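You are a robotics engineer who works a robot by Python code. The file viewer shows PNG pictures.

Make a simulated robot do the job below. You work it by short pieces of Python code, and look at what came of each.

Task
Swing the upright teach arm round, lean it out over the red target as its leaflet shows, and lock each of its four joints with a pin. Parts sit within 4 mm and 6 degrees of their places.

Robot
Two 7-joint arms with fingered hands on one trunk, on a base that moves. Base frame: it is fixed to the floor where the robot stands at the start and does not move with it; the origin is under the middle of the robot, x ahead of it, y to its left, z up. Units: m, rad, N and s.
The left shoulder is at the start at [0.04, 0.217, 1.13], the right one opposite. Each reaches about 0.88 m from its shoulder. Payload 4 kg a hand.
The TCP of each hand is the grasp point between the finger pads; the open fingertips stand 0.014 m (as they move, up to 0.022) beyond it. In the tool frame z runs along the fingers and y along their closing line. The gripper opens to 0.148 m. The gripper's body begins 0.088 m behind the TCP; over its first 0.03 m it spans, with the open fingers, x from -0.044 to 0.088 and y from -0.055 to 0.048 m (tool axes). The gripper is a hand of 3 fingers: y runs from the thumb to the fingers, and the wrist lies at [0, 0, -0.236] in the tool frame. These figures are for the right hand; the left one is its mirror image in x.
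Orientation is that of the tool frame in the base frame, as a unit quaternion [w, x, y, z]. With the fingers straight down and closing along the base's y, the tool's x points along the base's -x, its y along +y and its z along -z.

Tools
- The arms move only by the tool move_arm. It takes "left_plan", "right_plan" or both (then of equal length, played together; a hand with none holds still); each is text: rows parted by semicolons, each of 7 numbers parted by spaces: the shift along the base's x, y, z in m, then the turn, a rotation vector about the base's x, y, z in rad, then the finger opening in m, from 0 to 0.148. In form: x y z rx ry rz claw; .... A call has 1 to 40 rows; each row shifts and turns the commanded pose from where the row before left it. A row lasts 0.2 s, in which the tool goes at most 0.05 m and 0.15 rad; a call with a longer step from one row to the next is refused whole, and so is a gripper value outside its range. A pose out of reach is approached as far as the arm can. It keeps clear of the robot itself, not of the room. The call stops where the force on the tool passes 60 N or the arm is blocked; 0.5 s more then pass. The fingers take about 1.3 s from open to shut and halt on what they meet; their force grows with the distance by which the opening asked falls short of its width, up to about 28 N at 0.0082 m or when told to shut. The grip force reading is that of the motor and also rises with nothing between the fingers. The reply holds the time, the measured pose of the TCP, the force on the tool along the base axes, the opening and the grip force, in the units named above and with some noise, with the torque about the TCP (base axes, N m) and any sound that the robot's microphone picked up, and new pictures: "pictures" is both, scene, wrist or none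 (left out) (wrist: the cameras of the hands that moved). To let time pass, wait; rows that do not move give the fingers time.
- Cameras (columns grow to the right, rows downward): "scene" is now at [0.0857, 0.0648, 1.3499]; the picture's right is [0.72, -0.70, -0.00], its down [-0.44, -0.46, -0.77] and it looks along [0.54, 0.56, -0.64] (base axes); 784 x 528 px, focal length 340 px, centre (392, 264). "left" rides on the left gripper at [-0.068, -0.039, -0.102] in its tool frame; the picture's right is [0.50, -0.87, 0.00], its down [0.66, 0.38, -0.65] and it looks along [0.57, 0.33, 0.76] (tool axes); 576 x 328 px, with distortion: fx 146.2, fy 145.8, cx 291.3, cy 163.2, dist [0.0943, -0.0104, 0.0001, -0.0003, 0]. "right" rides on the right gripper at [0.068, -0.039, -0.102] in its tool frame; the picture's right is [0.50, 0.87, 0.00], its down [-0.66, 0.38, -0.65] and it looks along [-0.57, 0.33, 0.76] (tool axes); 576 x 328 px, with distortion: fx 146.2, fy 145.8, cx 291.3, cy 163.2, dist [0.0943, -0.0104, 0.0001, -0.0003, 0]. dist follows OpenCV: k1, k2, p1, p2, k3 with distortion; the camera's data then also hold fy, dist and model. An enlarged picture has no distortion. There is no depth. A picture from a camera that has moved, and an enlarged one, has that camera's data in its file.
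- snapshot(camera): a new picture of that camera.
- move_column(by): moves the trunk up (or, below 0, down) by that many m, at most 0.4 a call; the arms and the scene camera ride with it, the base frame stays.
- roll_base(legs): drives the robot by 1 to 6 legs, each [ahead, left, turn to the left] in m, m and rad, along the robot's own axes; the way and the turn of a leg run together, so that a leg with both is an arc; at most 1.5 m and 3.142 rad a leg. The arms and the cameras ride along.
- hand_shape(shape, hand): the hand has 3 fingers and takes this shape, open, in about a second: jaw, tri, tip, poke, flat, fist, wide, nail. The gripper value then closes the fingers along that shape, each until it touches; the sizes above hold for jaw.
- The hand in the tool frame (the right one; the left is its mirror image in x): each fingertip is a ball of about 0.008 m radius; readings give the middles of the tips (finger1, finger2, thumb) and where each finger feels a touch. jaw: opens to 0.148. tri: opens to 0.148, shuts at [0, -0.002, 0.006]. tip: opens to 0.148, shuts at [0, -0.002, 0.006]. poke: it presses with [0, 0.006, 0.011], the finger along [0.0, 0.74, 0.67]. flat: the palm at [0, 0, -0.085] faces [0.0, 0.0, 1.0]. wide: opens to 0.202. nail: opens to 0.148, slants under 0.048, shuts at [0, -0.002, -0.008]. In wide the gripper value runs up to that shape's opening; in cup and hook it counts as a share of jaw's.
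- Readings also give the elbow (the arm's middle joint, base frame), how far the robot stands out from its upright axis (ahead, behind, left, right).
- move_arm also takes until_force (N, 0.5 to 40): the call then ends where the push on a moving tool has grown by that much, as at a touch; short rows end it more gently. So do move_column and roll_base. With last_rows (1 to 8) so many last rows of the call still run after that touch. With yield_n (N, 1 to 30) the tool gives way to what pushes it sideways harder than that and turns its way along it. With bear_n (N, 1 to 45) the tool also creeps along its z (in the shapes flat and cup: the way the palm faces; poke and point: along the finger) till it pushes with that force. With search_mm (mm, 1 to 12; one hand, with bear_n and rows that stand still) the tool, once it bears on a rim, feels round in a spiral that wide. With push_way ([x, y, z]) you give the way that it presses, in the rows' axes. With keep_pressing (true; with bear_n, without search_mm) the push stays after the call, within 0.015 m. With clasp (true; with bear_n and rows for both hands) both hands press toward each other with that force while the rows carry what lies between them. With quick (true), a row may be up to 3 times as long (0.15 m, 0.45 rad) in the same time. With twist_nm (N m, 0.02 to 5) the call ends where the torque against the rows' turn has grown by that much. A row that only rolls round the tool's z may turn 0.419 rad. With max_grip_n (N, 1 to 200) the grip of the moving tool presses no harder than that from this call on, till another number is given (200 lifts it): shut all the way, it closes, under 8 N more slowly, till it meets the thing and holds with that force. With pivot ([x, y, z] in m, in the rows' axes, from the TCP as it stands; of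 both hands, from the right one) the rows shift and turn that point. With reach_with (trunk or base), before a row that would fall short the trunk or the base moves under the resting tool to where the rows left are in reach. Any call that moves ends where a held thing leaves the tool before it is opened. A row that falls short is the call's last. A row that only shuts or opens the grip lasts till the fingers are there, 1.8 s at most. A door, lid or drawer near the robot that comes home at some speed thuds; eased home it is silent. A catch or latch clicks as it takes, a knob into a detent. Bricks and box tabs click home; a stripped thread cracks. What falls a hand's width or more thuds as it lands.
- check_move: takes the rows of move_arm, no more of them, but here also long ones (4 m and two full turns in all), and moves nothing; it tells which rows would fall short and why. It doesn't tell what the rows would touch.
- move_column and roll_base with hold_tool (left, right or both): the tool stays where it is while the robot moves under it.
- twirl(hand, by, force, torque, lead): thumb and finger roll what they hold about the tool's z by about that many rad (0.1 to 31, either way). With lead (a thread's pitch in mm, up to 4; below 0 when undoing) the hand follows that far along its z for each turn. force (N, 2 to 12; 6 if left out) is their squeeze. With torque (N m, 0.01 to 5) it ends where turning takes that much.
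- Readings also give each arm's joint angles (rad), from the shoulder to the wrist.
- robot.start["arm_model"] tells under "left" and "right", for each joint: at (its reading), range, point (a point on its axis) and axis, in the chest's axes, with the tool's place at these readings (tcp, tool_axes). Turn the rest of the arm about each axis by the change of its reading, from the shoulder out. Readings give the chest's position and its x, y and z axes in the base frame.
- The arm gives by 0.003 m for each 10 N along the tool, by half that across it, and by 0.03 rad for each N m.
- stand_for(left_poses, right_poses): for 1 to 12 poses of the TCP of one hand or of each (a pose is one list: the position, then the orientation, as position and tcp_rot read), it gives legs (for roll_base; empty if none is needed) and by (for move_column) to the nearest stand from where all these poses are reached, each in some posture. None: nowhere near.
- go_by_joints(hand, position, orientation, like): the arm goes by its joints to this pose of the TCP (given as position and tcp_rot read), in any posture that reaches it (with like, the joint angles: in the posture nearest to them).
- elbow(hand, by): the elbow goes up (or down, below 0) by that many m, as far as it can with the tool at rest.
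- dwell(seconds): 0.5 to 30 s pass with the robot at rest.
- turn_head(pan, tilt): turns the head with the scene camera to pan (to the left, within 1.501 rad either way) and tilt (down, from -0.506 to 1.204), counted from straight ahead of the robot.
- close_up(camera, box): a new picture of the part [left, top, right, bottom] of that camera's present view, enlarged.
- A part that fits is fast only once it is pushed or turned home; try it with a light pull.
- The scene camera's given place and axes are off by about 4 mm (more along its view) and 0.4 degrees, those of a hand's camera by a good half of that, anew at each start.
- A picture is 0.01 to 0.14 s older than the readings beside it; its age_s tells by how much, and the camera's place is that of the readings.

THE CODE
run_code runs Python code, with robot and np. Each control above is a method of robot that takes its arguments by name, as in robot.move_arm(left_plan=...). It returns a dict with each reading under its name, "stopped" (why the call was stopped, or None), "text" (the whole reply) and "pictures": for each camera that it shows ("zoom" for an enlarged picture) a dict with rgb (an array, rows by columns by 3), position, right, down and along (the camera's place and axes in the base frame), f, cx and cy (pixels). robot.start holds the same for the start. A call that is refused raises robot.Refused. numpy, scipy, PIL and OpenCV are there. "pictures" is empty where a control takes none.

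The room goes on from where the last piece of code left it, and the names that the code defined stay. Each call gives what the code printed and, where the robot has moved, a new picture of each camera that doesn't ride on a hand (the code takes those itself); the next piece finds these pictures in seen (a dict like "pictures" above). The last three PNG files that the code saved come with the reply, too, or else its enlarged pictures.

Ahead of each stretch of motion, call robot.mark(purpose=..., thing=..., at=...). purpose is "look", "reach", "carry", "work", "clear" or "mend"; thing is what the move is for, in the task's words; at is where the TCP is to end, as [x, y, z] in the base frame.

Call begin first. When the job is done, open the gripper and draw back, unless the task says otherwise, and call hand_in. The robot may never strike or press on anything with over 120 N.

Request:
begin()

```text
The code runs in /workdir/runs/start0.
time_s: 0.0
left_position: [0.1632, 0.5876, 1.1272]
left_tcp_rot: [0.0, 0.001, 1.0, -0.001]
left_wrist_force: [-0.3, 0.2, 0.1]
left_wrist_torque: [-0.01, 0.0, -0.01]
left_opening: 0.1478
left_gripper_force: 0.0
left_shape: jaw
left_fingertips: [[-0.0706, 0.0411, 0.0061], [0.0709, 0.0409, 0.0052], [0.0001, -0.0828, 0.0059]]
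left_joint angles: [2.089, 0.353, 1.077, 1.791, 0.288, 2.143, 1.662]
left_elbow: [0.3212, 0.3667, 1.3069]
right_position: [0.4478, 0.0672, 1.0967]
right_tcp_rot: [0.0, 0.001, 1.0, 0.0]
right_wrist_force: [0.1, -0.5, 0.6]
right_wrist_torque: [0.02, 0.01, 0.01]
right_opening: 0.1479
right_gripper_force: 0.0
right_shape: jaw
right_fingertips: [[0.0709, 0.0405, 0.0061], [-0.0715, 0.041, 0.0056], [0.0002, -0.0829, 0.0062]]
right_joint angles: [2.039, 0.038, -1.564, 1.405, 2.714, -2.049, 0.508]
right_elbow: [0.3681, -0.201, 1.296]
trunk travel left (down, up): [-0.3, 0.206]
robot x, y, heading: [-0.0004, 0.0021, 0.002]
stands out: [0.531, 0.276, 0.642, 0.276]
chest position: [0.0048, 0.0013, 1.1287]
chest axes: [[1.0, 0.0, -0.004], [0.0, 1.0, -0.002], [0.004, 0.002, 1.0]]
head pan, tilt: [0.801, 0.684]
at 0 s; pictures: scene
```

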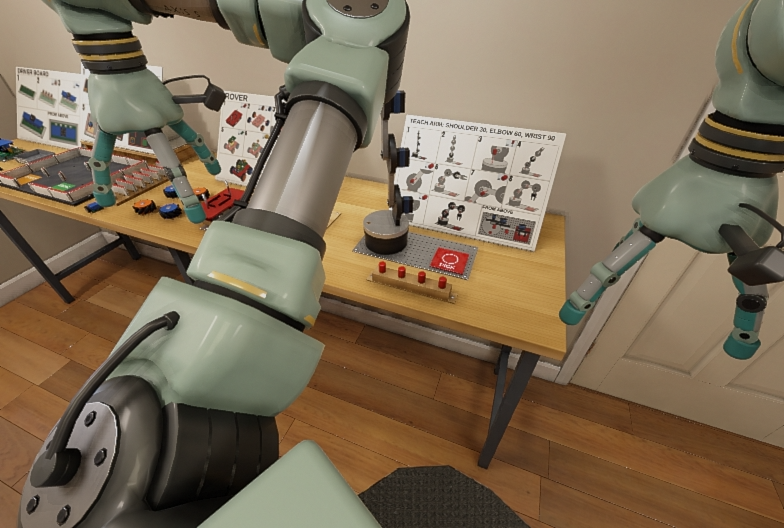

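```python
from PIL import Image
import os
print(robot.start.keys())
print(robot.start['arm_model'])
def save(p,name):
    Image.fromarray(np.asarray(p['rgb']).astype(np.uint8)).save(name)
r=robot.close_up(camera='scene',box=[395,105,575,260]); save(r['pictures']['zoom'],'a.png'); z1=r['pictures']['zoom']
print({k:v for k,v in z1.items() if k!='rgb'}, z1['rgb'].shape)
r=robot.close_up(camera='scene',box=[335,190,495,320]); save(r['pictures']['zoom'],'b.png'); z2=r['pictures']['zoom']
r=robot.close_up(camera='scene',box=[320,75,480,260]); save(r['pictures']['zoom'],'c.png'); z3=r['pictures']['zoom']
```

```text
dict_keys(['stopped', 'text', 'time_s', 'left_position', 'left_tcp_rot', 'left_wrist_force', 'left_wrist_torque', 'left_opening', 'left_gripper_force', 'left_shape', 'left_fingertips', 'left_joint angles', 'left_elbow', 'right_position', 'right_tcp_rot', 'right_wrist_force', 'right_wrist_torque', 'right_opening', 'right_gripper_force', 'right_shape', 'right_fingertips', 'right_joint angles', 'right_elbow', 'trunk travel left (down, up)', 'robot x, y, heading', 'stands out', 'chest position', 'chest axes', 'head pan, tilt', 'pictures', 'arm_model'])
{'left': {'at': [2.08829, 0.35186, 1.07617, 1.79036, 0.28798, 2.14379, 1.66208], 'range': [[-1.15192, 2.96706], [-0.40143, 2.56563], [-2.56563, 2.56563], [0.03491, 2.51327], [-2.86234, 2.86234], [-2.86234, 2.86234], [-3.00197, 3.00197]], 'point': [[0.0355, 0.1442, 0.0013], [0.0355, 0.2143, 0.0014], [0.1246, 0.252, 0.0527], [0.3177, 0.3647, 0.1803], [0.2792, 0.4452, 0.2095], [0.1537, 0.5832, 0.2385], [0.154, 0.5834, 0.1835]], 'axis': [[0.0, -1.0, -0.002], [-0.4982, -0.0017, 0.8671], [-0.8139, -0.3437, -0.4684], [-0.2967, -0.4473, 0.8438], [0.6648, -0.731, -0.1538], [-0.0824, -0.8637, 0.4972], [-0.007, -0.0028, 1.0]], 'slides':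 [False, False, False, False, False, False, False], 'tcp': [0.1553, 0.5839, 0.0028], 'tool_axes': [[-1.0, 0.0, -0.007], [0.0, 1.0, 0.0028], [0.007, 0.0028, -1.0]]}, 'right': {'at': [2.0382, 0.0391, -1.56399, 1.40464, 2.71364, -2.04902, 0.50702], 'range': [[-1.15192, 2.96706], [-0.40143, 2.56563], [-2.56563, 2.56563], [0.03491, 2.51327], [-2.86234, 2.86234], [-2.86234, 2.86234], [-3.00197, 3.00197]], 'point': [[0.0355, -0.1486, 0.0007], [0.0355, -0.2188, 0.0005], [0.133, -0.2232, 0.0502], [0.3616, -0.2033, 0.167], [0.4037, -0.1225, 0.1892], [0.4374, 0.0624, 0.2082], [0.4378, 0.0626, 0.1532]], 'axis': [[0.0, -1.0, -0.002], [0.4541, 0.0018, -0.891], [0.8903, -0.0399, 0.4537], [-0.4543, -0.0086, 0.8908], [0.1785, 0.9788, 0.1004], [0.7609, 0.4228, -0.4923], [0.0081, 0.0041, -1.0]], 'slides': [False, False, False, False, False, False, False], 'tcp': [0.4393, 0.0634, -0.0275], 'tool_axes': [[-1.0, -0.0003, -0.0081], [-0.0003, 1.0, 0.0041], [0.0081, 0.0041, -1.0]]}}
{'position': array([0.0857, 0.0648, 1.3499]), 'right': array([ 0.7182, -0.6958, -0.0015]), 'down': array([-0.4427, -0.4552, -0.7725]), 'along': array([ 0.5369,  0.5555, -0.635 ]), 'f': 1158.1, 'cx': 75.2, 'cy': 541.6, 'age_s': 0.03} (528, 784, 3)
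at 0 s; pictures: a.png, b.png, c.png
```

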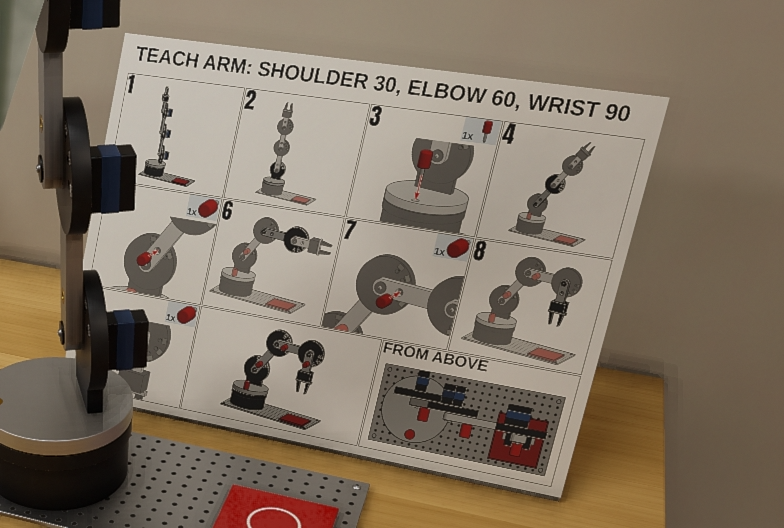

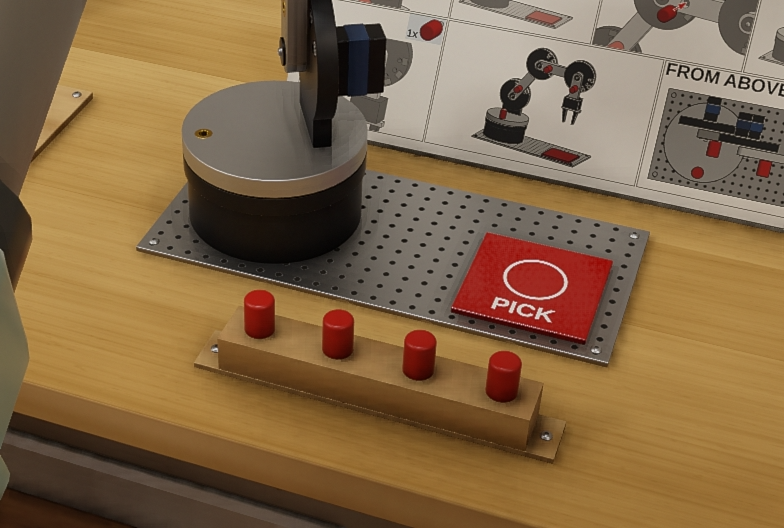

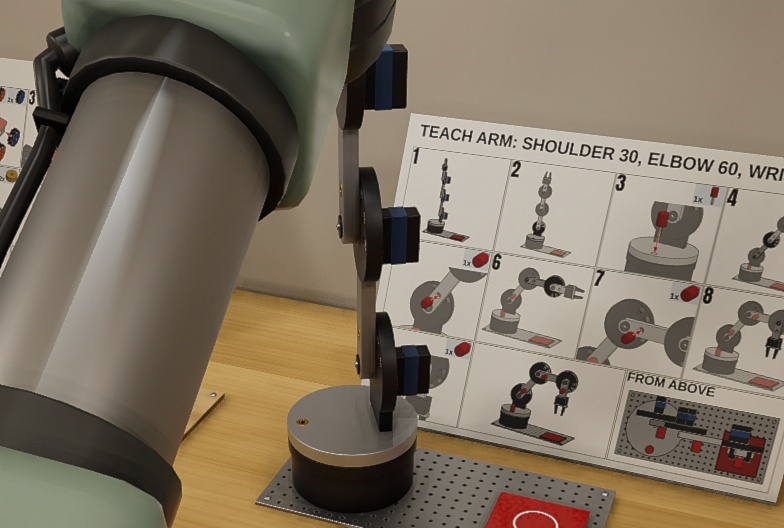

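```python
r=robot.close_up(camera='scene',box=[400,118,490,180]); save(r['pictures']['zoom'],'a.png')
r=robot.close_up(camera='scene',box=[465,125,565,210]); save(r['pictures']['zoom'],'b.png')
r=robot.close_up(camera='scene',box=[400,160,545,255]); save(r['pictures']['zoom'],'c.png')
```

```text
at 0 s; pictures: a.png, b.png, c.png
```

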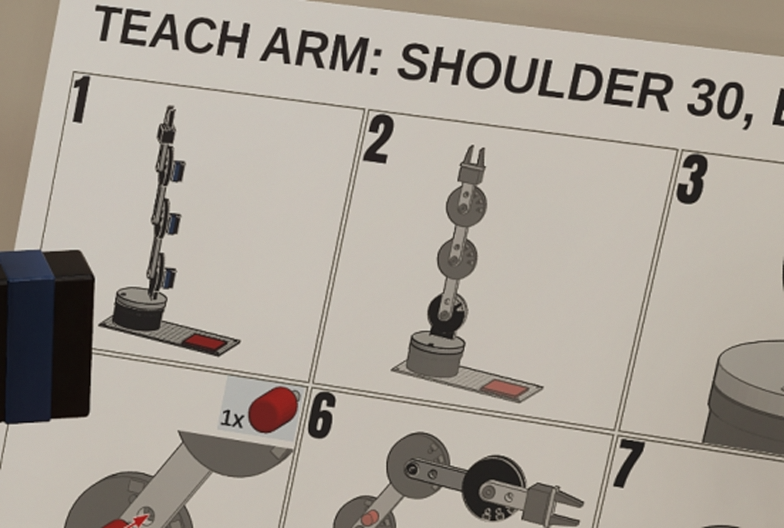

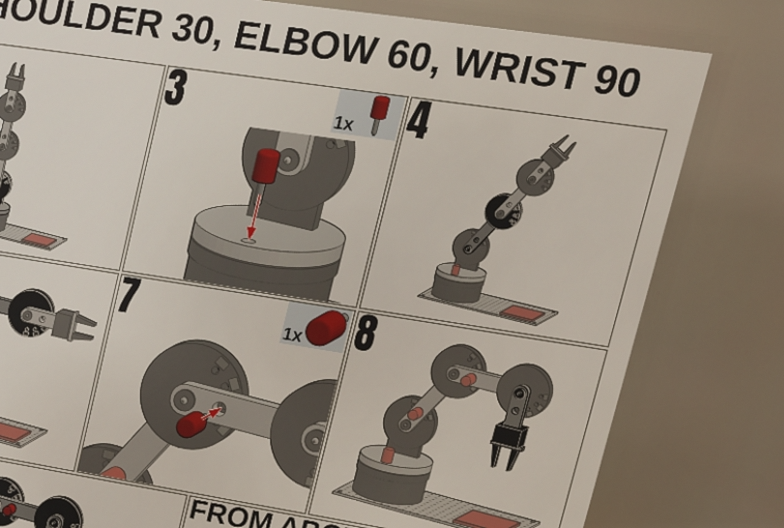

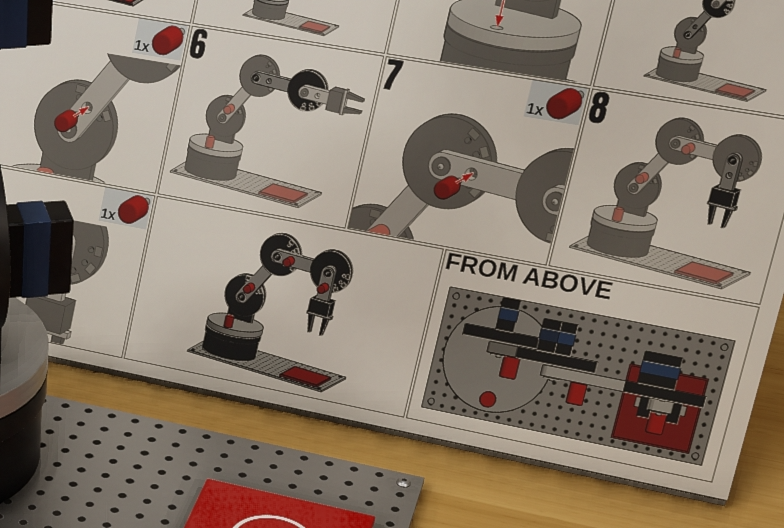

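```python
S0=robot.snapshot(camera='scene')['pictures']['scene']
L0=robot.snapshot(camera='left')['pictures']['left']; save(L0,'a.png')
R0=robot.snapshot(camera='right')['pictures']['right']; save(R0,'b.png')
for p in (S0,L0,R0): print({k:v for k,v in p.items() if k!='rgb'})
r=robot.close_up(camera='scene',box=[470,195,545,250]); save(r['pictures']['zoom'],'c.png')
```

```text
{'position': array([0.0857, 0.0648, 1.3499]), 'right': array([ 0.7182, -0.6958, -0.0015]), 'down': array([-0.4427, -0.4552, -0.7725]), 'along': array([ 0.5369,  0.5555, -0.635 ]), 'f': 340.0, 'cx': 392.0, 'cy': 264.0, 'age_s': 0.03}
{'position': array([0.2323, 0.5492, 1.2296]), 'right': array([-0.5013, -0.8653,  0.0019]), 'down': array([-0.6545,  0.3806,  0.6534]), 'along': array([-0.566 ,  0.3263, -0.757 ]), 'f': 146.2, 'cx': 291.3, 'cy': 163.2, 'fy': 145.8, 'dist': array([ 0.0943, -0.0104,  0.0001, -0.0003,  0.    ]), 'model': 'radial', 'age_s': 0.052}
{'position': array([0.3817, 0.0271, 1.1994]), 'right': array([-0.5002,  0.8659,  0.001 ]), 'down': array([0.6554, 0.3779, 0.6539]), 'along': array([ 0.5659,  0.3278, -0.7566]), 'f': 146.2, 'cx': 291.3, 'cy': 163.2, 'fy': 145.8, 'dist': array([ 0.0943, -0.0104,  0.0001, -0.0003,  0.    ]), 'model': 'radial', 'age_s': 0.036}
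at 0 s; pictures: a.png, b.png, c.png
```

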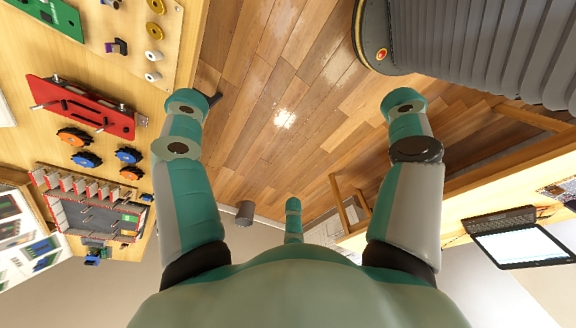

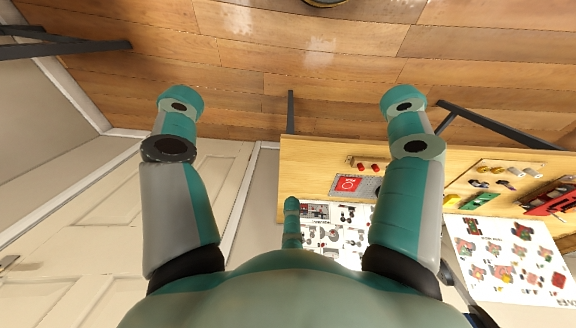

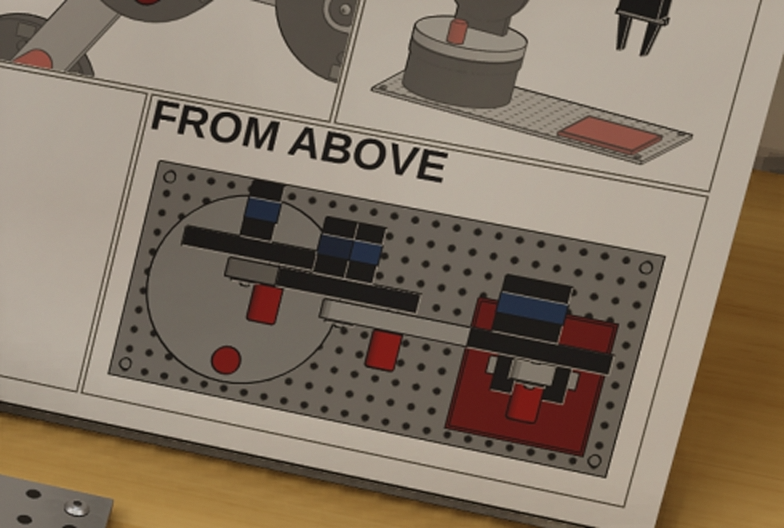

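```python
r=robot.close_up(camera='right',box=[320,140,410,205]); zr=r['pictures']['zoom']; save(zr,'a.png')
print({k:v for k,v in zr.items() if k!='rgb'}, zr['rgb'].shape)
r=robot.close_up(camera='right',box=[270,130,470,270]); zr2=r['pictures']['zoom']; save(zr2,'b.png')
print({k:v for k,v in z2.items() if k!='rgb'})
```

```text
{'position': array([0.3817, 0.0271, 1.1994]), 'right': array([-0.5002,  0.8659,  0.001 ]), 'down': array([0.6554, 0.3779, 0.6539]), 'along': array([ 0.5659,  0.3278, -0.7566]), 'f': 739.0, 'cx': -68.9, 'cy': 116.6, 'age_s': 0.036} (326, 576, 3)
{'position': array([0.0857, 0.0648, 1.3499]), 'right': array([ 0.7182, -0.6958, -0.0015]), 'down': array([-0.4427, -0.4552, -0.7725]), 'along': array([ 0.5369,  0.5555, -0.635 ]), 'f': 1380.8, 'cx': 298.6, 'cy': 300.6, 'age_s': 0.03}
at 0 s; pictures: a.png, b.png
```

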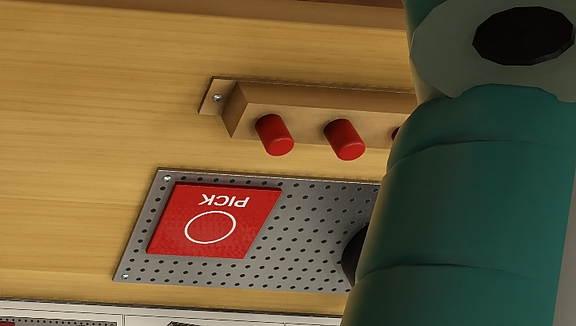

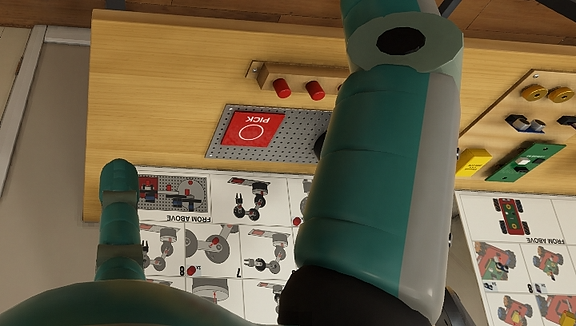

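```python
import cv2
def ray(p,u,v):
    if p.get('dist') is not None:
        K=np.array([[p['f'],0,p['cx']],[0,p.get('fy',p['f']),p['cy']],[0,0,1]])
        x,y=cv2.undistortPoints(np.array([[[u,v]]],float),K,np.array(p['dist'],float))[0,0]
    else:
        x=(u-p['cx'])/p['f']; y=(v-p['cy'])/p['f']
    d=np.array(p['along'])+x*np.array(p['right'])+y*np.array(p['down'])
    return np.array(p['position'],float),d/np.linalg.norm(d)
def tri(*rays):
    A=np.zeros((3,3));b=np.zeros(3)
    for o,d in rays:
        M=np.eye(3)-np.outer(d,d);A+=M;b+=M@o
    X=np.linalg.solve(A,b)
    return X,[float(np.linalg.norm(np.cross(X-o,d))) for o,d in rays]
def onz(p,u,v,z):
    o,d=ray(p,u,v); return o+d*(z-o[2])/d[2]
def onplane(p,u,v,P,n):
    o,d=ray(p,u,v); n=np.array(n);return o+d*((np.array(P)-o)@n)/(d@n)
def proj(p,X):
    X=np.atleast_2d(np.array(X,float))-np.array(p['position'])
    z=X@np.array(p['along']);x=X@np.array(p['right'])/z;y=X@np.array(p['down'])/z
    if p.get('dist') is not None:
        k1,k2,p1,p2,k3=p['dist'];r2=x*x+y*y;s=1+k1*r2+k2*r2*r2+k3*r2**3
        x,y=x*s+2*p1*x*y+p2*(r2+2*x*x),y*s+p1*(r2+2*y*y)+2*p2*x*y
    return np.stack([p['cx']+p['f']*x,p['cy']+p.get('fy',p['f'])*y],1)
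np.set_printoptions(precision=4,suppress=True)
for n,a,b in [('rack screw R',(546,436),(217,97)),('plate screw nearR',(595.5,350),(167,178)),('plate screw farR',(634,235.5),(125,276)),('pin4 top',(505,359),(281,147)),('pin3 top',(421,338),(351,151)),('circle',(535,279),(210,227))]:
    print(n,tri(ray(z2,*a),ray(zr,*b)))
```

```text
rack screw R (array([0.5635, 0.3613, 0.8037]), [0.00020885255987378753, 0.0002088525598737306])
plate screw nearR (array([0.6412, 0.3851, 0.8043]), [0.000279780106234768, 0.00027978010623497403])
plate screw farR (array([0.7515, 0.4357, 0.8048]), [0.0003666470905599112, 0.0003666470905595701])
pin4 top (array([0.5518, 0.3868, 0.8518]), [0.00042076464785469086, 0.00042076464785473537])
pin3 top (array([0.5321, 0.4298, 0.8514]), [0.0008016019280810882, 0.0008016019280811861])
circle (array([0.6638, 0.4493, 0.809 ]), [0.0004939086062770309, 0.0004939086062774769])
at 0 s; pictures: none, as the robot has not moved
```

```python
for n,a,z in [('plate screw nearL',(153.5,241.5),.804),('nearR',(595.5,350),.804),('farR',(634,235.5),.804),('rack screw L',(214,349),.804),('rack screw R',(546,436),.804),
 ('pin1',(259.5,297),.8515),('pin2',(338,317),.8515),('pin3',(421,338),.8515),('pin4',(505,359),.8515),
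 ('edge1',(20,385),.80),('edge2',(500,525),.80)]:
    print(n,onz(z2,*a,z))
for n,a in [('table FR corner',(566,350)),('table BR',(565,213)),('edge',(340,290)),('edge',(200,246)),('edge',(0,193)),('leaflet BR',(535,251)),('leaflet BL',(412,226))]:
    print(n,onz(S0,*a,.80))
print('floor leg',onz(S0,483,467,0), onz(S0,70,300,0))
```

```text
plate screw nearL [0.5215 0.6527 0.804 ]
nearR [0.6419 0.3856 0.804 ]
farR [0.7531 0.4366 0.804 ]
rack screw L [0.4794 0.5449 0.804 ]
rack screw R [0.5634 0.3613 0.804 ]
pin1 [0.4934 0.5187 0.8515]
pin2 [0.5129 0.475  0.8515]
pin3 [0.5328 0.4306 0.8515]
pin4 [0.5525 0.3873 0.8515]
edge1 [0.38   0.6035 0.8   ]
edge2 [0.4975 0.3395 0.8   ]
table FR corner [0.61   0.1206 0.8   ]
table BR [1.1104 0.3501 0.8   ]
edge [0.3973 0.5618 0.8   ]
edge [0.2292 0.9662 0.8   ]
edge [-0.1458  1.7575  0.8   ]
leaflet BR [0.8622 0.3191 0.8   ]
leaflet BL [0.7156 0.6314 0.8   ]
floor leg [0.6579 0.1848 0.    ] [-0.2731  2.2655  0.    ]
at 0 s; pictures: none, as the robot has not moved
```

```python
TH=np.radians(24.3)
ea=np.array([np.cos(TH),np.sin(TH),0]); el=np.array([-np.sin(TH),np.cos(TH),0]); ez=np.array([0,0,1.])
def T(X): X=np.array(X); return np.stack([X@ea,X@el,X@ez],-1)
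def B(a,l,z): return a*ea+l*el+z*ez
from scipy.optimize import least_squares
top=[(182.5,130),(190,107),(215,90),(250,81.5),(280,80.5),(368,137),(360,157),(330,175),(290,181),(250,179),(215,168),(190,150)]
bot=[(190,215),(200,237),(225,253),(275,261.5),(320,254),(350,237),(361,215)]
def fitc(P):
    f=lambda q: np.hypot(P[:,0]-q[0],P[:,1]-q[1])-q[2]
    s=least_squares(f,[P[:,0].mean(),P[:,1].mean(),.05]); return s.x,np.abs(s.fun).max()
print('bot',fitc(T([onz(z2,*a,.804) for a in bot])))
for z in (.85,.86,.865,.87,.88):
    print(z,fitc(T([onz(z2,*a,z) for a in top])),T(onz(z2,203,133,z)))
for n,a,z in [('desk',(430,200),.75),('desk',(560,150),.75),('desk',(350,240),.75),('bin',(244,205),0),('stool',(335,180),0),('tleg',(218,95),0)]:
    print(n,T(onz(L0,*a,z)))
print(T([[0.4934,0.5187,0.8515],[0.5129,0.475,0.8515],[0.5328,0.4306,0.8515],[0.5525,0.3873,0.8515],[0.6638,0.4493,0.809]]))
```

```text
bot (array([0.8069, 0.3195, 0.0582]), np.float64(0.0004993064030884287))
0.85 (array([0.835 , 0.3295, 0.0639]), np.float64(0.002434965092833072)) [0.8107 0.3729 0.85  ]
0.86 (array([0.8204, 0.3233, 0.0626]), np.float64(0.002386256049948951)) [0.7966 0.366  0.86  ]
0.865 (array([0.8131, 0.3203, 0.062 ]), np.float64(0.0023619015282813627)) [0.7895 0.3625 0.865 ]
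0.87 (array([0.8058, 0.3172, 0.0613]), np.float64(0.0023375470070381016)) [0.7825 0.359  0.87  ]
0.88 (array([0.7912, 0.3111, 0.06  ]), np.float64(0.0022888379642781245)) [0.7683 0.352  0.88  ]
desk [-0.5234  0.5322  0.75  ]
desk [-0.5314  0.1466  0.75  ]
desk [-0.6023  1.1033  0.75  ]
bin [-0.0919  2.3118  0.    ]
stool [-0.7752  1.1771  0.    ]
tleg [0.6814 1.0288 0.    ]
[[0.6631 0.2697 0.8515]
 [0.6629 0.2219 0.8515]
 [0.6628 0.1732 0.8515]
 [0.6629 0.1256 0.8515]
 [0.7899 0.1363 0.809 ]]
at 0 s; pictures: none, as the robot has not moved
```

```python
zf=robot.close_up(camera='scene',box=[470,195,545,250])['pictures']['zoom']
src=np.float32([(170,176),(646,267),(594,461),(125,363)])
sc=T([[0.5215,0.6527,.804],[0.6419,0.3856,.804],[0.7531,0.4366,.804]]); print(sc)
l0,l1=sc[0,1],sc[1,1]; a0,a1=sc[1,0],sc[2,0]
k=3000
def px(a,l): return ((0.41-l)*k,(0.89-a)*k)
dst=np.float32([px(a1,l0),px(a1,l1),px(a0,l1),px(a0,l0)])
H=cv2.getPerspectiveTransform(src,dst)
im=cv2.warpPerspective(np.ascontiguousarray(zf['rgb']).astype(np.uint8),H,(1050,520),flags=cv2.INTER_CUBIC)
for a in np.arange(.74,.885,.02):
    y=int(px(a,0)[1]); cv2.line(im,(0,y),(40,y),(255,255,0),1); cv2.putText(im,'%.2f'%a,(0,y-2),0,.4,(255,255,0))
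for l in np.arange(.08,.405,.02):
    x=int(px(0,l)[0]); cv2.line(im,(x,0),(x,20),(255,255,0),1); cv2.putText(im,'%.2f'%l,(x-12,32),0,.4,(255,255,0))
Image.fromarray(im).save('a.png')
r=robot.close_up(camera='scene',box=[365,140,430,235]); z4=r['pictures']['zoom']; save(z4,'b.png')
```

```text
[[0.7439 0.3803 0.804 ]
 [0.7437 0.0873 0.804 ]
 [0.866  0.088  0.804 ]]
at 0 s; pictures: a.png, b.png
```

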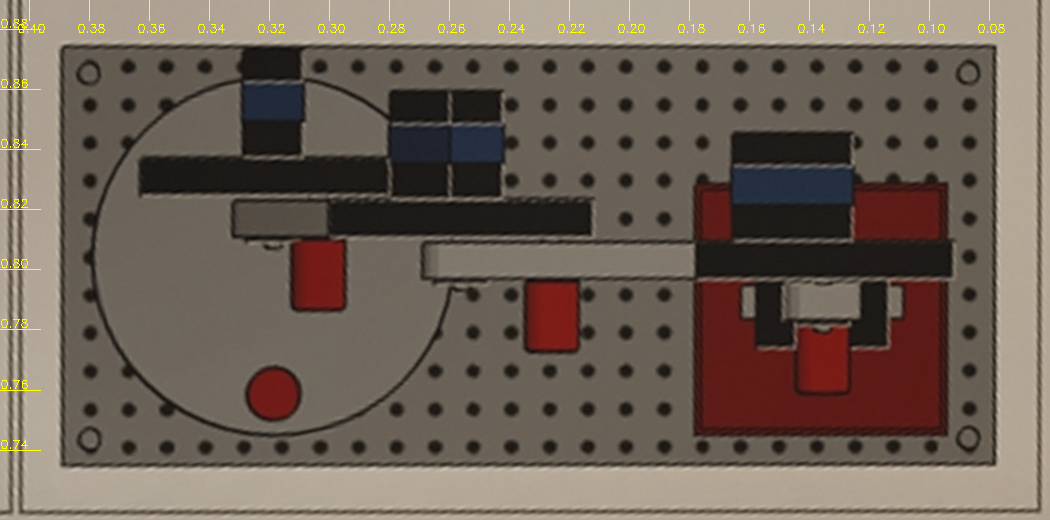

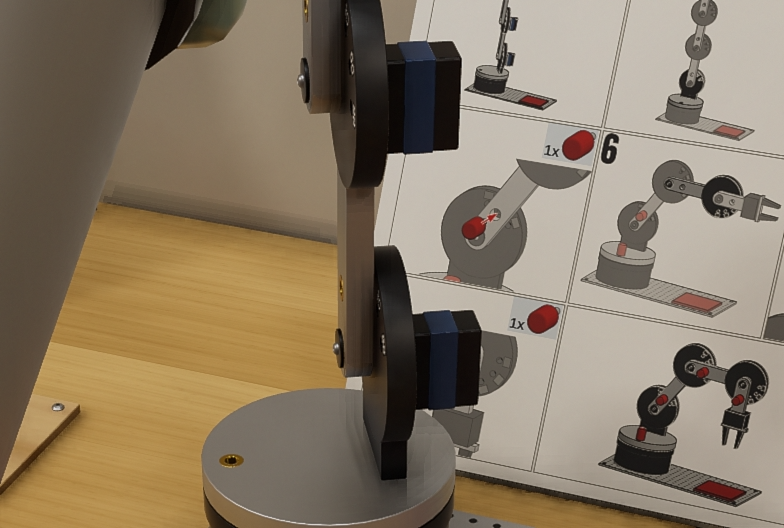

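```python
from scipy.spatial.transform import Rotation as Rot, Slerp
ST=dict(robot.start)
def upd(r):
    for k,v in r.items():
        if k not in('pictures','text'): ST[k]=v
    return r
def q2R(q): return Rot.from_quat([q[1],q[2],q[3],q[0]]).as_matrix()
def R2q(R): x,y,z,w=Rot.from_matrix(R).as_quat(); return [float(w),float(x),float(y),float(z)]
def pose(h): return np.array(ST[h+'_position'],float),q2R(ST[h+'_tcp_rot'])
def rv(v): return Rot.from_rotvec(np.array(v,float)).as_matrix()
def rows_txt(P,Rs,G):
    out=[]
    for i in range(1,len(P)):
        d=P[i]-P[i-1]; w=Rot.from_matrix(Rs[i]@Rs[i-1].T).as_rotvec()
        out.append(' '.join('%.6f'%x for x in (*d,*w))+' %.4f'%G[i])
    return '; '.join(out)
def dense(way,blend=0.04):
    # way: list of (p,R,g); polyline with rounded corners -> dense samples
    P=[];Q=[];G=[]
    for (p0,R0,g0),(p1,R1,g1) in zip(way[:-1],way[1:]):
        w=Rot.from_matrix(R1@R0.T).as_rotvec()
        n=max(2,int(max(np.linalg.norm(p1-p0),np.linalg.norm(w)/3)/0.001))
        for t in np.linspace(0,1,n,endpoint=False):
            P.append(p0+t*(p1-p0));Q.append(Rot.from_matrix(rv(w*t)@R0).as_quat());G.append(g0+t*(g1-g0))
    P.append(way[-1][0]);Q.append(Rot.from_matrix(way[-1][1]).as_quat());G.append(way[-1][2])
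    P=np.array(P);Q=np.array(Q);G=np.array(G)
    for i in range(1,len(Q)):
        if Q[i]@Q[i-1]<0: Q[i]*=-1
    m=int(blend/0.001/2)
    if m>0 and len(way)>2:
        P2=P.copy();Q2=Q.copy()
        for i in range(len(P)):
            k=min(m,i,len(P)-1-i); P2[i]=P[i-k:i+k+1].mean(0);Q2[i]=Q[i-k:i+k+1].mean(0)
        P,Q=P2,Q2
    return P,Q/np.linalg.norm(Q,axis=1)[:,None],G
def prof(n,r=0.25):
    t=(np.arange(n)+.5)/n; v=np.minimum(1,np.minimum(t,1-t)/r); s=np.r_[0,np.cumsum(v)]; return s/s[-1]
def sample(way,n=None,step=0.04,blend=0.04):
    P,Q,G=dense(way,blend)
    dq=2*np.arccos(np.clip(np.abs((Q[1:]*Q[:-1]).sum(1)),0,1))
    ds=np.maximum(np.linalg.norm(np.diff(P,axis=0),axis=1),dq/3)+1e-9
    S=np.r_[0,np.cumsum(ds)]
    if n is None: n=max(2,int(np.ceil(S[-1]/step/0.75)))
    s=prof(n)*S[-1]
    f=lambda A: np.stack([np.interp(s,S,A[:,j]) for j in range(A.shape[1])],1)
    return f(P),Rot.from_quat(f(Q)).as_matrix(),np.interp(s,S,G)
CMD={'left':None,'right':None}; GR={'left':0.148,'right':0.148}
def start_of(h):
    p,R=CMD[h] if CMD[h] is not None else pose(h)
    return (p,R,GR[h])
def brief(r,hs=('left','right')):
    print('t',r.get('time_s'),'stopped:',r.get('stopped'))
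    for h in hs:
        p,R=pose(h)
        print(h,'T',T(p),'z',T(R[:,2]),'x',T(R[:,0]),'F',T(ST[h+'_wrist_force']).round(1),'M',T(ST[h+'_wrist_torque']).round(2),'open',ST[h+'_opening'],'grip',ST[h+'_gripper_force'])
        print('   q',ST[h+'_joint angles'],'elbow',T(ST[h+'_elbow']))
    known=set(robot.start.keys())
    for ln in r['text'].split('\n'):
        if ln.split(':')[0] not in known: print('  |',ln)
def build(left=None,right=None,step=0.04,blend=0.04,n=None):
    W={h:[start_of(h)]+w for h,w in(('left',left),('right',right)) if w}
    if n is None: n=max(len(sample(w,None,step,blend)[0])-1 for w in W.values())
    return {h:sample(w,n,step,blend) for h,w in W.items()}
def check(**kw):
    S=build(**kw); r=robot.check_move(**{h+'_plan':rows_txt(*s) for h,s in S.items()}); print(r['text']); return r
def go(left=None,right=None,step=0.04,blend=0.04,n=None,**kw):
    S=build(left,right,step,blend,n)
    r=upd(robot.move_arm(**{h+'_plan':rows_txt(*s) for h,s in S.items()},**kw))
    for h,s in S.items():
        GR[h]=float(s[2][-1])
        CMD[h]=(s[0][-1],s[1][-1]) if (r['stopped'] is None and np.linalg.norm(pose(h)[0]-s[0][-1])<0.004) else None
    brief(r,tuple(S)); return r
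RD0=np.array([[-1,0,0],[0,1,0],[0,0,-1.]])
check(right=[(np.array([0.42,-0.19,0.99]),rv([0,-np.radians(15),0])@RD0,0.05)])
tgt=B(0.17,0.25,0); x0,y0,h0=ST['robot x, y, heading']
d=rv([0,0,-h0])@(tgt-np.array([x0,y0,0])); w=TH-h0
A=np.array([[np.sin(w),-(1-np.cos(w))],[1-np.cos(w),np.sin(w)]])/w
leg=np.linalg.solve(A,d[:2]); print(d,leg,w)
```

```text
every row is in reach
right fingertips at the last pose, as now bent (base frame): [[0.352, -0.15, 0.967], [0.489, -0.149, 1.004], [0.421, -0.272, 0.986]]
[0.0531 0.2956 0.    ] [0.1147 0.28  ] 0.4221150082346221
at 0 s; pictures: scene
```

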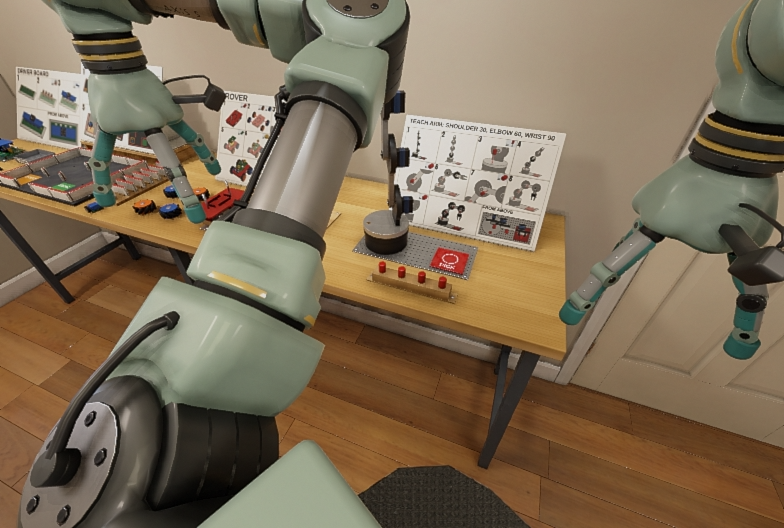

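```python
AM=robot.start['arm_model']
def fk(h,q,chest=None):
    m=AM[h]; R=np.eye(3); t=np.zeros(3); pts=[];axs=[]
    for i in range(7):
        ax=np.array(m['axis'][i],float);ax/=np.linalg.norm(ax);p=np.array(m['point'][i],float)
        pts.append(R@p+t);axs.append(R@ax)
        Ri=rv(ax*(q[i]-m['at'][i])); t=R@(p-Ri@p)+t; R=R@Ri
    p=R@np.array(m['tcp'])+t; Rt=R@np.array(m['tool_axes']).T
    pts=np.array(pts);axs=np.array(axs)
    if chest is not None:
        c,C=chest; return C@p+c,C@Rt,pts@C.T+c,axs@C.T
    return p,Rt,pts,axs
def ik_track(h,q,path,chest):
    lo,hi=np.array(AM[h]['range']).T; out=[]
    q=np.array(q,float)
    for p,R in path:
        for it in range(30):
            pp,RR,pts,axs=fk(h,q,chest)
            e=np.r_[p-pp,0.3*Rot.from_matrix(R@RR.T).as_rotvec()]
            if np.linalg.norm(e)<1e-4 and it>2: break
            J=np.r_[np.cross(axs,pp-pts).T,0.3*axs.T]
            Jp=J.T@np.linalg.inv(J@J.T+1e-4*np.eye(6))
            g=-0.02*((q-(lo+hi)/2)/((hi-lo)/2))**3
            q=np.clip(q+Jp@e+(np.eye(7)-Jp@J)@g,lo,hi)
        out.append((q.copy(),np.linalg.norm(e),pts[3]))
    return out
RT=np.stack([ea,el,ez],1)
def Rtool(z,x):
    z=RT@np.array(z,float);z/=np.linalg.norm(z);x=RT@np.array(x,float);x-=z*(x@z);x/=np.linalg.norm(x);return np.stack([x,np.cross(z,x),z],1)
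def simul(h,q,way,chest):
    for w0,w1 in zip(way[:-1],way[1:]):
        P,Rs,_=sample([(*w0,0),(*w1,0)],step=0.02)
        o=ik_track(h,q,list(zip(P,Rs)),chest); qs=np.array([x[0] for x in o]); q=qs[-1]
        print(h,T(w1[0]),'q',q.round(2),'err %.4f'%max(x[1] for x in o),'maxdq %.2f'%np.abs(np.diff(qs,axis=0)).max(),'elb',T(o[-1][2]).round(2))
    return q
chest=(B(0.175,0.25,1.129),RT)
s15,c15=np.sin(np.radians(15)),np.cos(np.radians(15))
Rd=Rtool([0,0,-1],[-1,0,0]); Rd15=Rtool([s15,0,-c15],[-1,0,0]); Rh=Rtool([1,0,0],[0,0,-1])
q=ST['right_joint angles']; p,R,_,_=fk('right',q,chest)
simul('right',q,[(p,R),(B(.59,.06,.99),Rd15),(B(.663,.27,.845),Rd15),(B(.7585,.319,.89),Rd15),(B(.663,.222,.845),Rd),(B(.70,.28,.96),Rh),(B(.797,.304,.96),Rh),(B(.663,.173,.845),Rd),(B(.783,.226,1.04),Rh),(B(.663,.126,.845),Rd),(B(.769,.136,1.01),Rh)],chest)
q=ST['left_joint angles']; p,R,_,_=fk('left',q,chest)
Rl=Rtool([1,0,0],[0,0,-1]); 
def rz(d): return rv(ez*np.radians(d))
def ra(d): return rv(ea*np.radians(d))
simul('left',q,[(p,R),(B(.81,.308,1.0),rz(-60)@Rl),(B(.81,.319,1.0),Rl),(B(.66,.40,1.0),Rl),(B(.81,.285,1.0),ra(30)@Rl),(B(.80,.22,1.1),ra(30)@Rl),(B(.80,.19,1.04),ra(90)@Rl),(B(.79,.07,1.04),ra(90)@Rl),(B(.79,.136,.97),ra(180)@Rl)],chest)
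```

```text
right [0.59 0.06 0.99] q [ 1.86  0.81 -1.59  2.28  2.19 -1.89  0.51] err 0.0000 maxdq 0.08 elb [ 0.47 -0.21  1.21]
right [0.663 0.27  0.845] q [ 1.51  0.18 -1.69  1.75  1.78 -1.76  0.58] err 0.0000 maxdq 0.05 elb [ 0.57 -0.01  1.11]
right [0.7585 0.319  0.89  ] q [ 1.53 -0.02 -1.56  1.21  1.85 -1.79  0.22] err 0.0000 maxdq 0.10 elb [0.57 0.07 1.12]
right [0.663 0.222 0.845] q [ 1.48  0.28 -1.6   1.61  2.07 -1.84  0.34] err 0.0000 maxdq 0.06 elb [ 0.57 -0.04  1.1 ]
right [0.7  0.28 0.96] q [ 1.36  0.07 -1.98  2.04  1.01 -2.82  1.56] err 0.0000 maxdq 0.08 elb [0.57 0.03 1.04]
right [0.797 0.304 0.96 ] q [ 1.56 -0.04 -2.14  1.69  0.75 -2.14  1.31] err 0.0000 maxdq 0.13 elb [0.57 0.07 1.11]
right [0.663 0.173 0.845] q [ 1.52  0.4  -1.66  1.69  2.06 -1.78  0.27] err 0.0000 maxdq 0.06 elb [ 0.56 -0.08  1.11]
right [0.783 0.226 1.04 ] q [ 1.5   0.29 -1.8   2.02  0.63 -2.18  0.96] err 0.0000 maxdq 0.06 elb [ 0.57 -0.05  1.1 ]
right [0.663 0.126 0.845] q [ 1.43  0.52 -1.53  1.74  2.06 -1.9   0.26] err 0.0000 maxdq 0.07 elb [ 0.54 -0.12  1.09]
right [0.769 0.136 1.01 ] q [ 1.29  0.57 -1.66  2.18  0.32 -1.99  0.72] err 0.0000 maxdq 0.08 elb [ 0.52 -0.14  1.04]
left [0.81  0.308 1.   ] q [ 1.82 -0.33  2.5   1.57  1.55  2.39  1.37] err 0.0000 maxdq 0.05 elb [0.56 0.36 1.19]
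left [0.81  0.319 1.   ] q [ 2.08 -0.4   2.57  2.22  2.86  1.63  1.65] err 0.3055 maxdq 0.11 elb [0.52 0.34 1.28]
left [0.66 0.4  1.  ] q [ 1.89 -0.4   2.57  2.51  2.59  2.68  1.24] err 0.3003 maxdq 0.13 elb [0.54 0.34 1.21]
left [0.81  0.285 1.   ] q [ 2.1  -0.4   2.57  2.26  2.86  1.57  1.18] err 0.3268 maxdq 0.13 elb [0.52 0.34 1.28]
left [0.8  0.22 1.1 ] q [ 2.28 -0.4   2.57  2.51  2.86  1.27  1.89] err 0.5075 maxdq 0.20 elb [0.49 0.34 1.34]
left [0.8  0.19 1.04] q [ 2.09 -0.4   2.57  2.51  2.86  1.25  1.01] err 0.5707 maxdq 0.05 elb [0.52 0.34 1.28]
left [0.79 0.07 1.04] q [ 1.88 -0.4   2.57  2.51  2.86  1.3   1.54] err 0.9480 maxdq 1.33 elb [0.46 0.34 1.37]
left [0.79  0.136 0.97 ] q [ 2.32 -0.4   2.57  2.51  2.86  1.51 -1.37] err 1.0846 maxdq 5.04 elb [0.42 0.34 1.4 ]
at 0 s; pictures: none, as the robot has not moved
```

```python
C0=np.array([0.8045,0.319])
def tt(u,v,z,yaw,C=None):
    C=C0 if C is None else C
    c,s=np.cos(np.radians(yaw)),np.sin(np.radians(yaw)); return B(C[0]+c*u-s*v,C[1]+s*u+c*v,z)
def closest_z(p,px_,X):
    o,d=ray(p,*px_); Xs,e=tri((o,d),(X,ez)); return Xs[2],e[0]*2
print('shoulder',closest_z(z4,(336,348),tt(0.0035,0,0,-60)))
print('elbow',closest_z(z4,(301,80),tt(-0.0105,0,0,-60)))
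print('hole1',closest_z(z4,(341,288),tt(0.0065,0,0,-60)))
print('hole2',closest_z(z4,(306,5),tt(-0.0075,0,0,-60)))
print('tt hole',closest_z(z4,(231,460),tt(-0.046,0,0,-60)))
def Rpt(az,down,roll=0):
    # tool pointing at table azimuth az, pitched down, tool x downward at roll 0
    return rz(az)@rv(el*np.radians(down))@ra(roll)@Rh
q=ST['right_joint angles']; p,R,_,_=fk('right',q,chest)
simul('right',q,[(p,R),(tt(.0125,-.17,1.08,-60),Rpt(30,15)),(tt(.0125,-.033,1.055,-60),Rpt(30,15)),(tt(.0125,-.033,1.055,0),Rpt(90,15)),(tt(.0125,-.1,1.055,0),Rpt(90,15)),(B(.663,.27,.9),Rd15)],chest)
```

```text
shoulder (np.float64(0.9255674268762085), 0.001221312876282476)
elbow (np.float64(1.0506624200732755), 0.001988529510781613)
hole1 (np.float64(0.9553102797640751), 0.000765011014671266)
hole2 (np.float64(1.0812107949596823), 0.00167783345070257)
tt hole (np.float64(0.8704843877298494), 0.0004895042238438444)
right [0.6635 0.2232 1.08  ] q [ 1.44  0.63 -1.37  2.51  0.85 -1.69  0.3 ] err 0.0022 maxdq 0.10 elb [ 0.52 -0.16  1.1 ]
right [0.7822 0.2917 1.055 ] q [ 1.38  0.43 -1.37  2.01  0.65 -1.31  0.02] err 0.0022 maxdq 0.07 elb [ 0.55 -0.1   1.07]
right [0.817 0.286 1.055] q [ 1.8   0.24 -2.32  0.89  0.18  1.26 -0.61] err 0.0000 maxdq 0.25 elb [ 0.57 -0.03  1.19]
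right [0.817 0.219 1.055] q [ 1.78  0.37 -2.23  0.88 -0.01  1.37 -0.61] err 0.0000 maxdq 0.04 elb [ 0.56 -0.08  1.18]
right [0.663 0.27  0.9  ] q [ 2.13 -0.04 -2.33  1.77  2.04 -0.91  0.27] err 0.0406 maxdq 0.28 elb [0.53 0.07 1.31]
at 0 s; pictures: none, as the robot has not moved
```

```python
stand=B(0.175,0.25,0)
pre=tt(.0125,-.14,1.095,-60); Rpre=Rpt(30,20)
p_rel=RT.T@(pre-stand); R_rel=RT.T@Rpre
print(p_rel)
c=check(right=[(p_rel,R_rel,0.04)])
robot.mark(purpose='reach',thing='teach arm',at=[float(x) for x in p_rel])
if 'every row is in reach' in c['text']:
    r=go(right=[(p_rel,R_rel,0.04)])
    x0,y0,h0=ST['robot x, y, heading']
    d=rv([0,0,-h0])@(stand-np.array([x0,y0,0])); w=TH-h0
    A=np.array([[np.sin(w),-(1-np.cos(w))],[1-np.cos(w),np.sin(w)]])/w
    leg=np.linalg.solve(A,d[:2])
    robot.mark(purpose='reach',thing='teach arm',at=[float(x) for x in pre])
    r=upd(robot.roll_base(legs=[[float(leg[0]),float(leg[1]),float(w)]])); CMD['right']=None; brief(r)
    print(ST['robot x, y, heading'],T([*ST['robot x, y, heading'][:2],0]))
    robot.mark(purpose='look',thing='teach arm',at=[float(x) for x in pose('right')[0]])
    r=upd(robot.turn_head(pan=0.0,tilt=0.55)); print(ST['right_fingertips'])
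```

```text
[ 0.5145 -0.0118  1.095 ]
every row is in reach
right fingertips at the last pose, as now bent (base frame): [[0.477, 0.014, 1.027], [0.518, 0.038, 1.161], [0.559, -0.08, 1.094]]
t 4.3 stopped: None
right T [ 0.4633 -0.2232  1.0952] z [ 0.9345  0.0928 -0.3436] x [-0.3412 -0.0416 -0.9391] F [-0.1  0.   0.5] M [ 0.03 -0.01 -0.01] open 0.0409 grip 0.1
   q [1.51, 0.585, -1.29, 2.412, 1.058, -1.679, 0.218] elbow [ 0.1621 -0.5064  1.1185]
  | right joints allow a turn about the tool's z of: [3.491, -4.189]
t 6.9 stopped: None
left T [0.3233 0.8434 1.1256] z [-0.0008 -0.0039 -1.    ] x [-0.9998 -0.0217  0.0009] F [ 0.3 -0.   0.6] M [0.01 0.02 0.02] open 0.1478 grip 0.1
   q [2.089, 0.354, 1.079, 1.782, 0.286, 2.147, 1.665] elbow [0.4839 0.6251 1.3077]
right T [0.6864 0.2523 1.0946] z [ 0.8034  0.4864 -0.3434] x [-0.2902 -0.1837 -0.9392] F [-0.6 -0.3 -0.8] M [ 0.02  0.   -0.04] open 0.0409 grip 0.0
   q [1.51, 0.585, -1.288, 2.412, 1.058, -1.679, 0.22] elbow [ 0.5427 -0.1361  1.119 ]
[0.0525, 0.3017, 0.443] [0.172  0.2534 0.    ]
[[0.0253, 0.0146, 0.0045], [-0.0245, 0.0136, 0.0045], [0.0002, -0.0277, 0.006]]
at 8 s; pictures: scene
```

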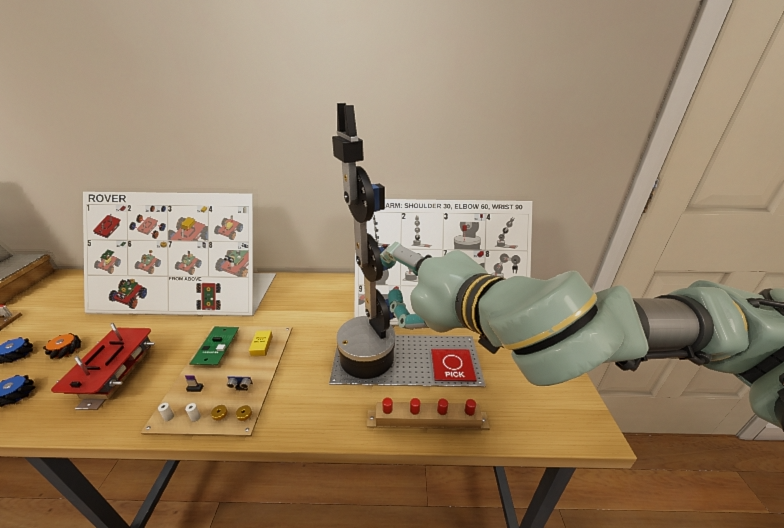

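```python
def zoom(cam,box,name=None):
    p=robot.close_up(camera=cam,box=[int(round(b)) for b in box])['pictures']['zoom']
    if name: save(p,name)
    return p
S1=robot.snapshot(camera='scene')['pictures']['scene']
print({k:v for k,v in S1.items() if k!='rgb'},T(S1['position']))
y1=zoom('scene',[320,305,500,440],'a.png')
y2=zoom('scene',[300,95,460,345],'b.png')
R1=robot.snapshot(camera='right')['pictures']['right']; save(R1,'c.png')
```

```text
{'position': array([0.1575, 0.3498, 1.3609]), 'right': array([ 0.4328, -0.9015,  0.001 ]), 'down': array([-0.4738, -0.2284, -0.8505]), 'along': array([ 0.7669,  0.3676, -0.526 ]), 'f': 340.0, 'cx': 392.0, 'cy': 264.0, 'age_s': 0.051} [0.2875 0.254  1.3609]
at 8 s; pictures: a.png, b.png, c.png
```

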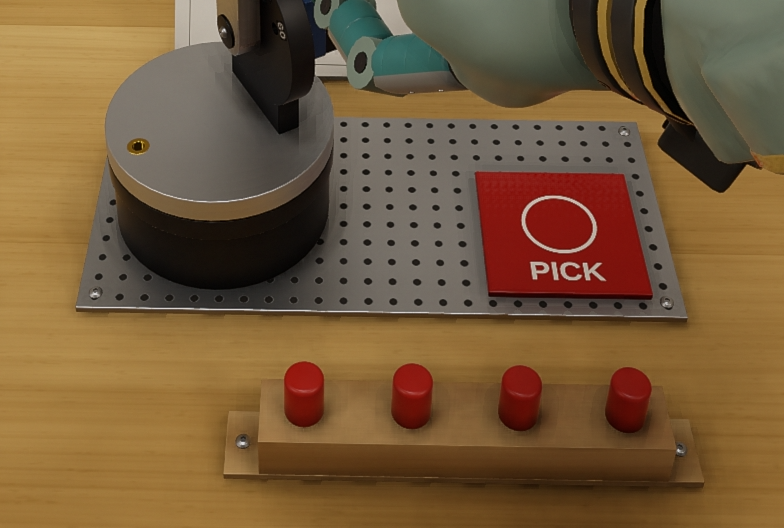

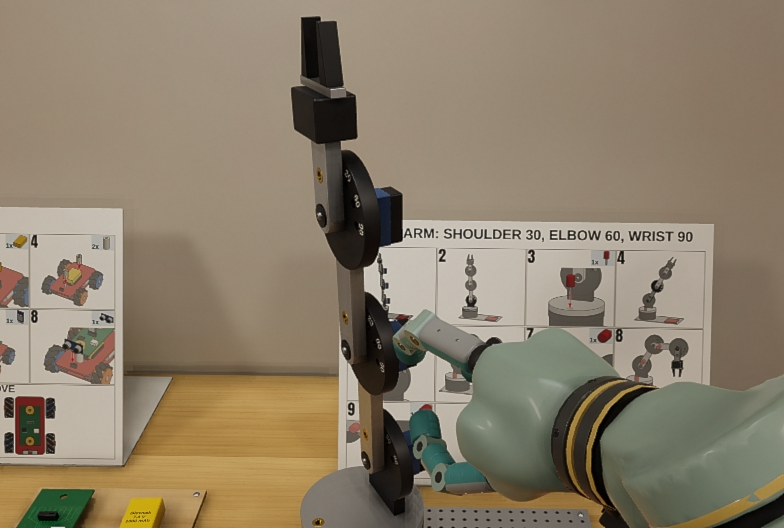

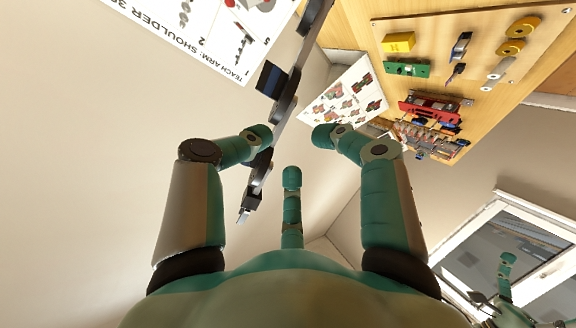

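```python
y3=zoom('scene',[325,310,415,385],'a.png')
y4=zoom('scene',[335,225,445,335],'b.png')
w1=zoom('right',[190,10,370,230],'c.png')
for n,a,b in [('nearL',(153.5,241.5),(95.5,293)),('nearR',(595.5,350),(667,303)),('farR',(634,235.5),(623.5,131.5)),('rackL',(214,349),(242.5,441)),('rackR',(546,436),(680,450)),('tthole',(203,133),(138,146)),('circle',(535,279),(559,224)),
  ('pin1',(259.5,297),(304,376)),('pin2',(338,317),(412.5,378)),('pin3',(421,338),(521.5,380)),('pin4',(505,359),(630.5,382))]:
    X,e=tri(ray(z2,*a),ray(y1,*b)); print(n,T(X),np.round(e,4))
for n,a,b in [('shbolt',(336,348),(365.5,461)),('elbolt',(301,80),(345,350)),('h1',(341,288),(366,436)),('h2',(306,5),(345.5,317))]:
    X,e=tri(ray(z4,*a),ray(y2,*b)); print(n,T(X),np.round(e,4))
print('wrist',closest_z(y2,(320,215),tt(-0.0245,0,0,-60)),'h3',closest_z(y2,(319,175),tt(-0.0215,0,0,-60)))
```

```text
nearL [0.7422 0.3798 0.805 ] [0.0004 0.0004]
nearR [0.7448 0.0876 0.8028] [0.0003 0.0003]
farR [0.8692 0.0885 0.8013] [0.0004 0.0004]
rackL [0.66   0.2986 0.8053] [0.0002 0.0002]
rackR [0.6625 0.0978 0.8031] [0.0005 0.0005]
tthole [0.7809 0.3586 0.8706] [0.0005 0.0005]
circle [0.7916 0.1369 0.8077] [0.0005 0.0005]
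pin1 [0.6616 0.2696 0.8521] [0.0007 0.0007]
pin2 [0.6618 0.2219 0.8519] [0.0006 0.0006]
pin3 [0.6632 0.1738 0.8504] [0.0007 0.0007]
pin4 [0.6629 0.1261 0.8508] [0.0006 0.0006]
shbolt [0.8037 0.3138 0.9271] [0.0003 0.0003]
elbolt [0.7985 0.3258 1.051 ] [0.0004 0.0004]
h1 [0.805  0.312  0.9562] [0.0009 0.0009]
h2 [0.8013 0.3242 1.0809] [0.0004 0.0004]
wrist (np.float64(1.1706949179256798), 0.0025742926217677767) h3 (np.float64(1.2003901858948631), 0.0011523574451327528)
at 8 s; pictures: a.png, b.png, c.png
```

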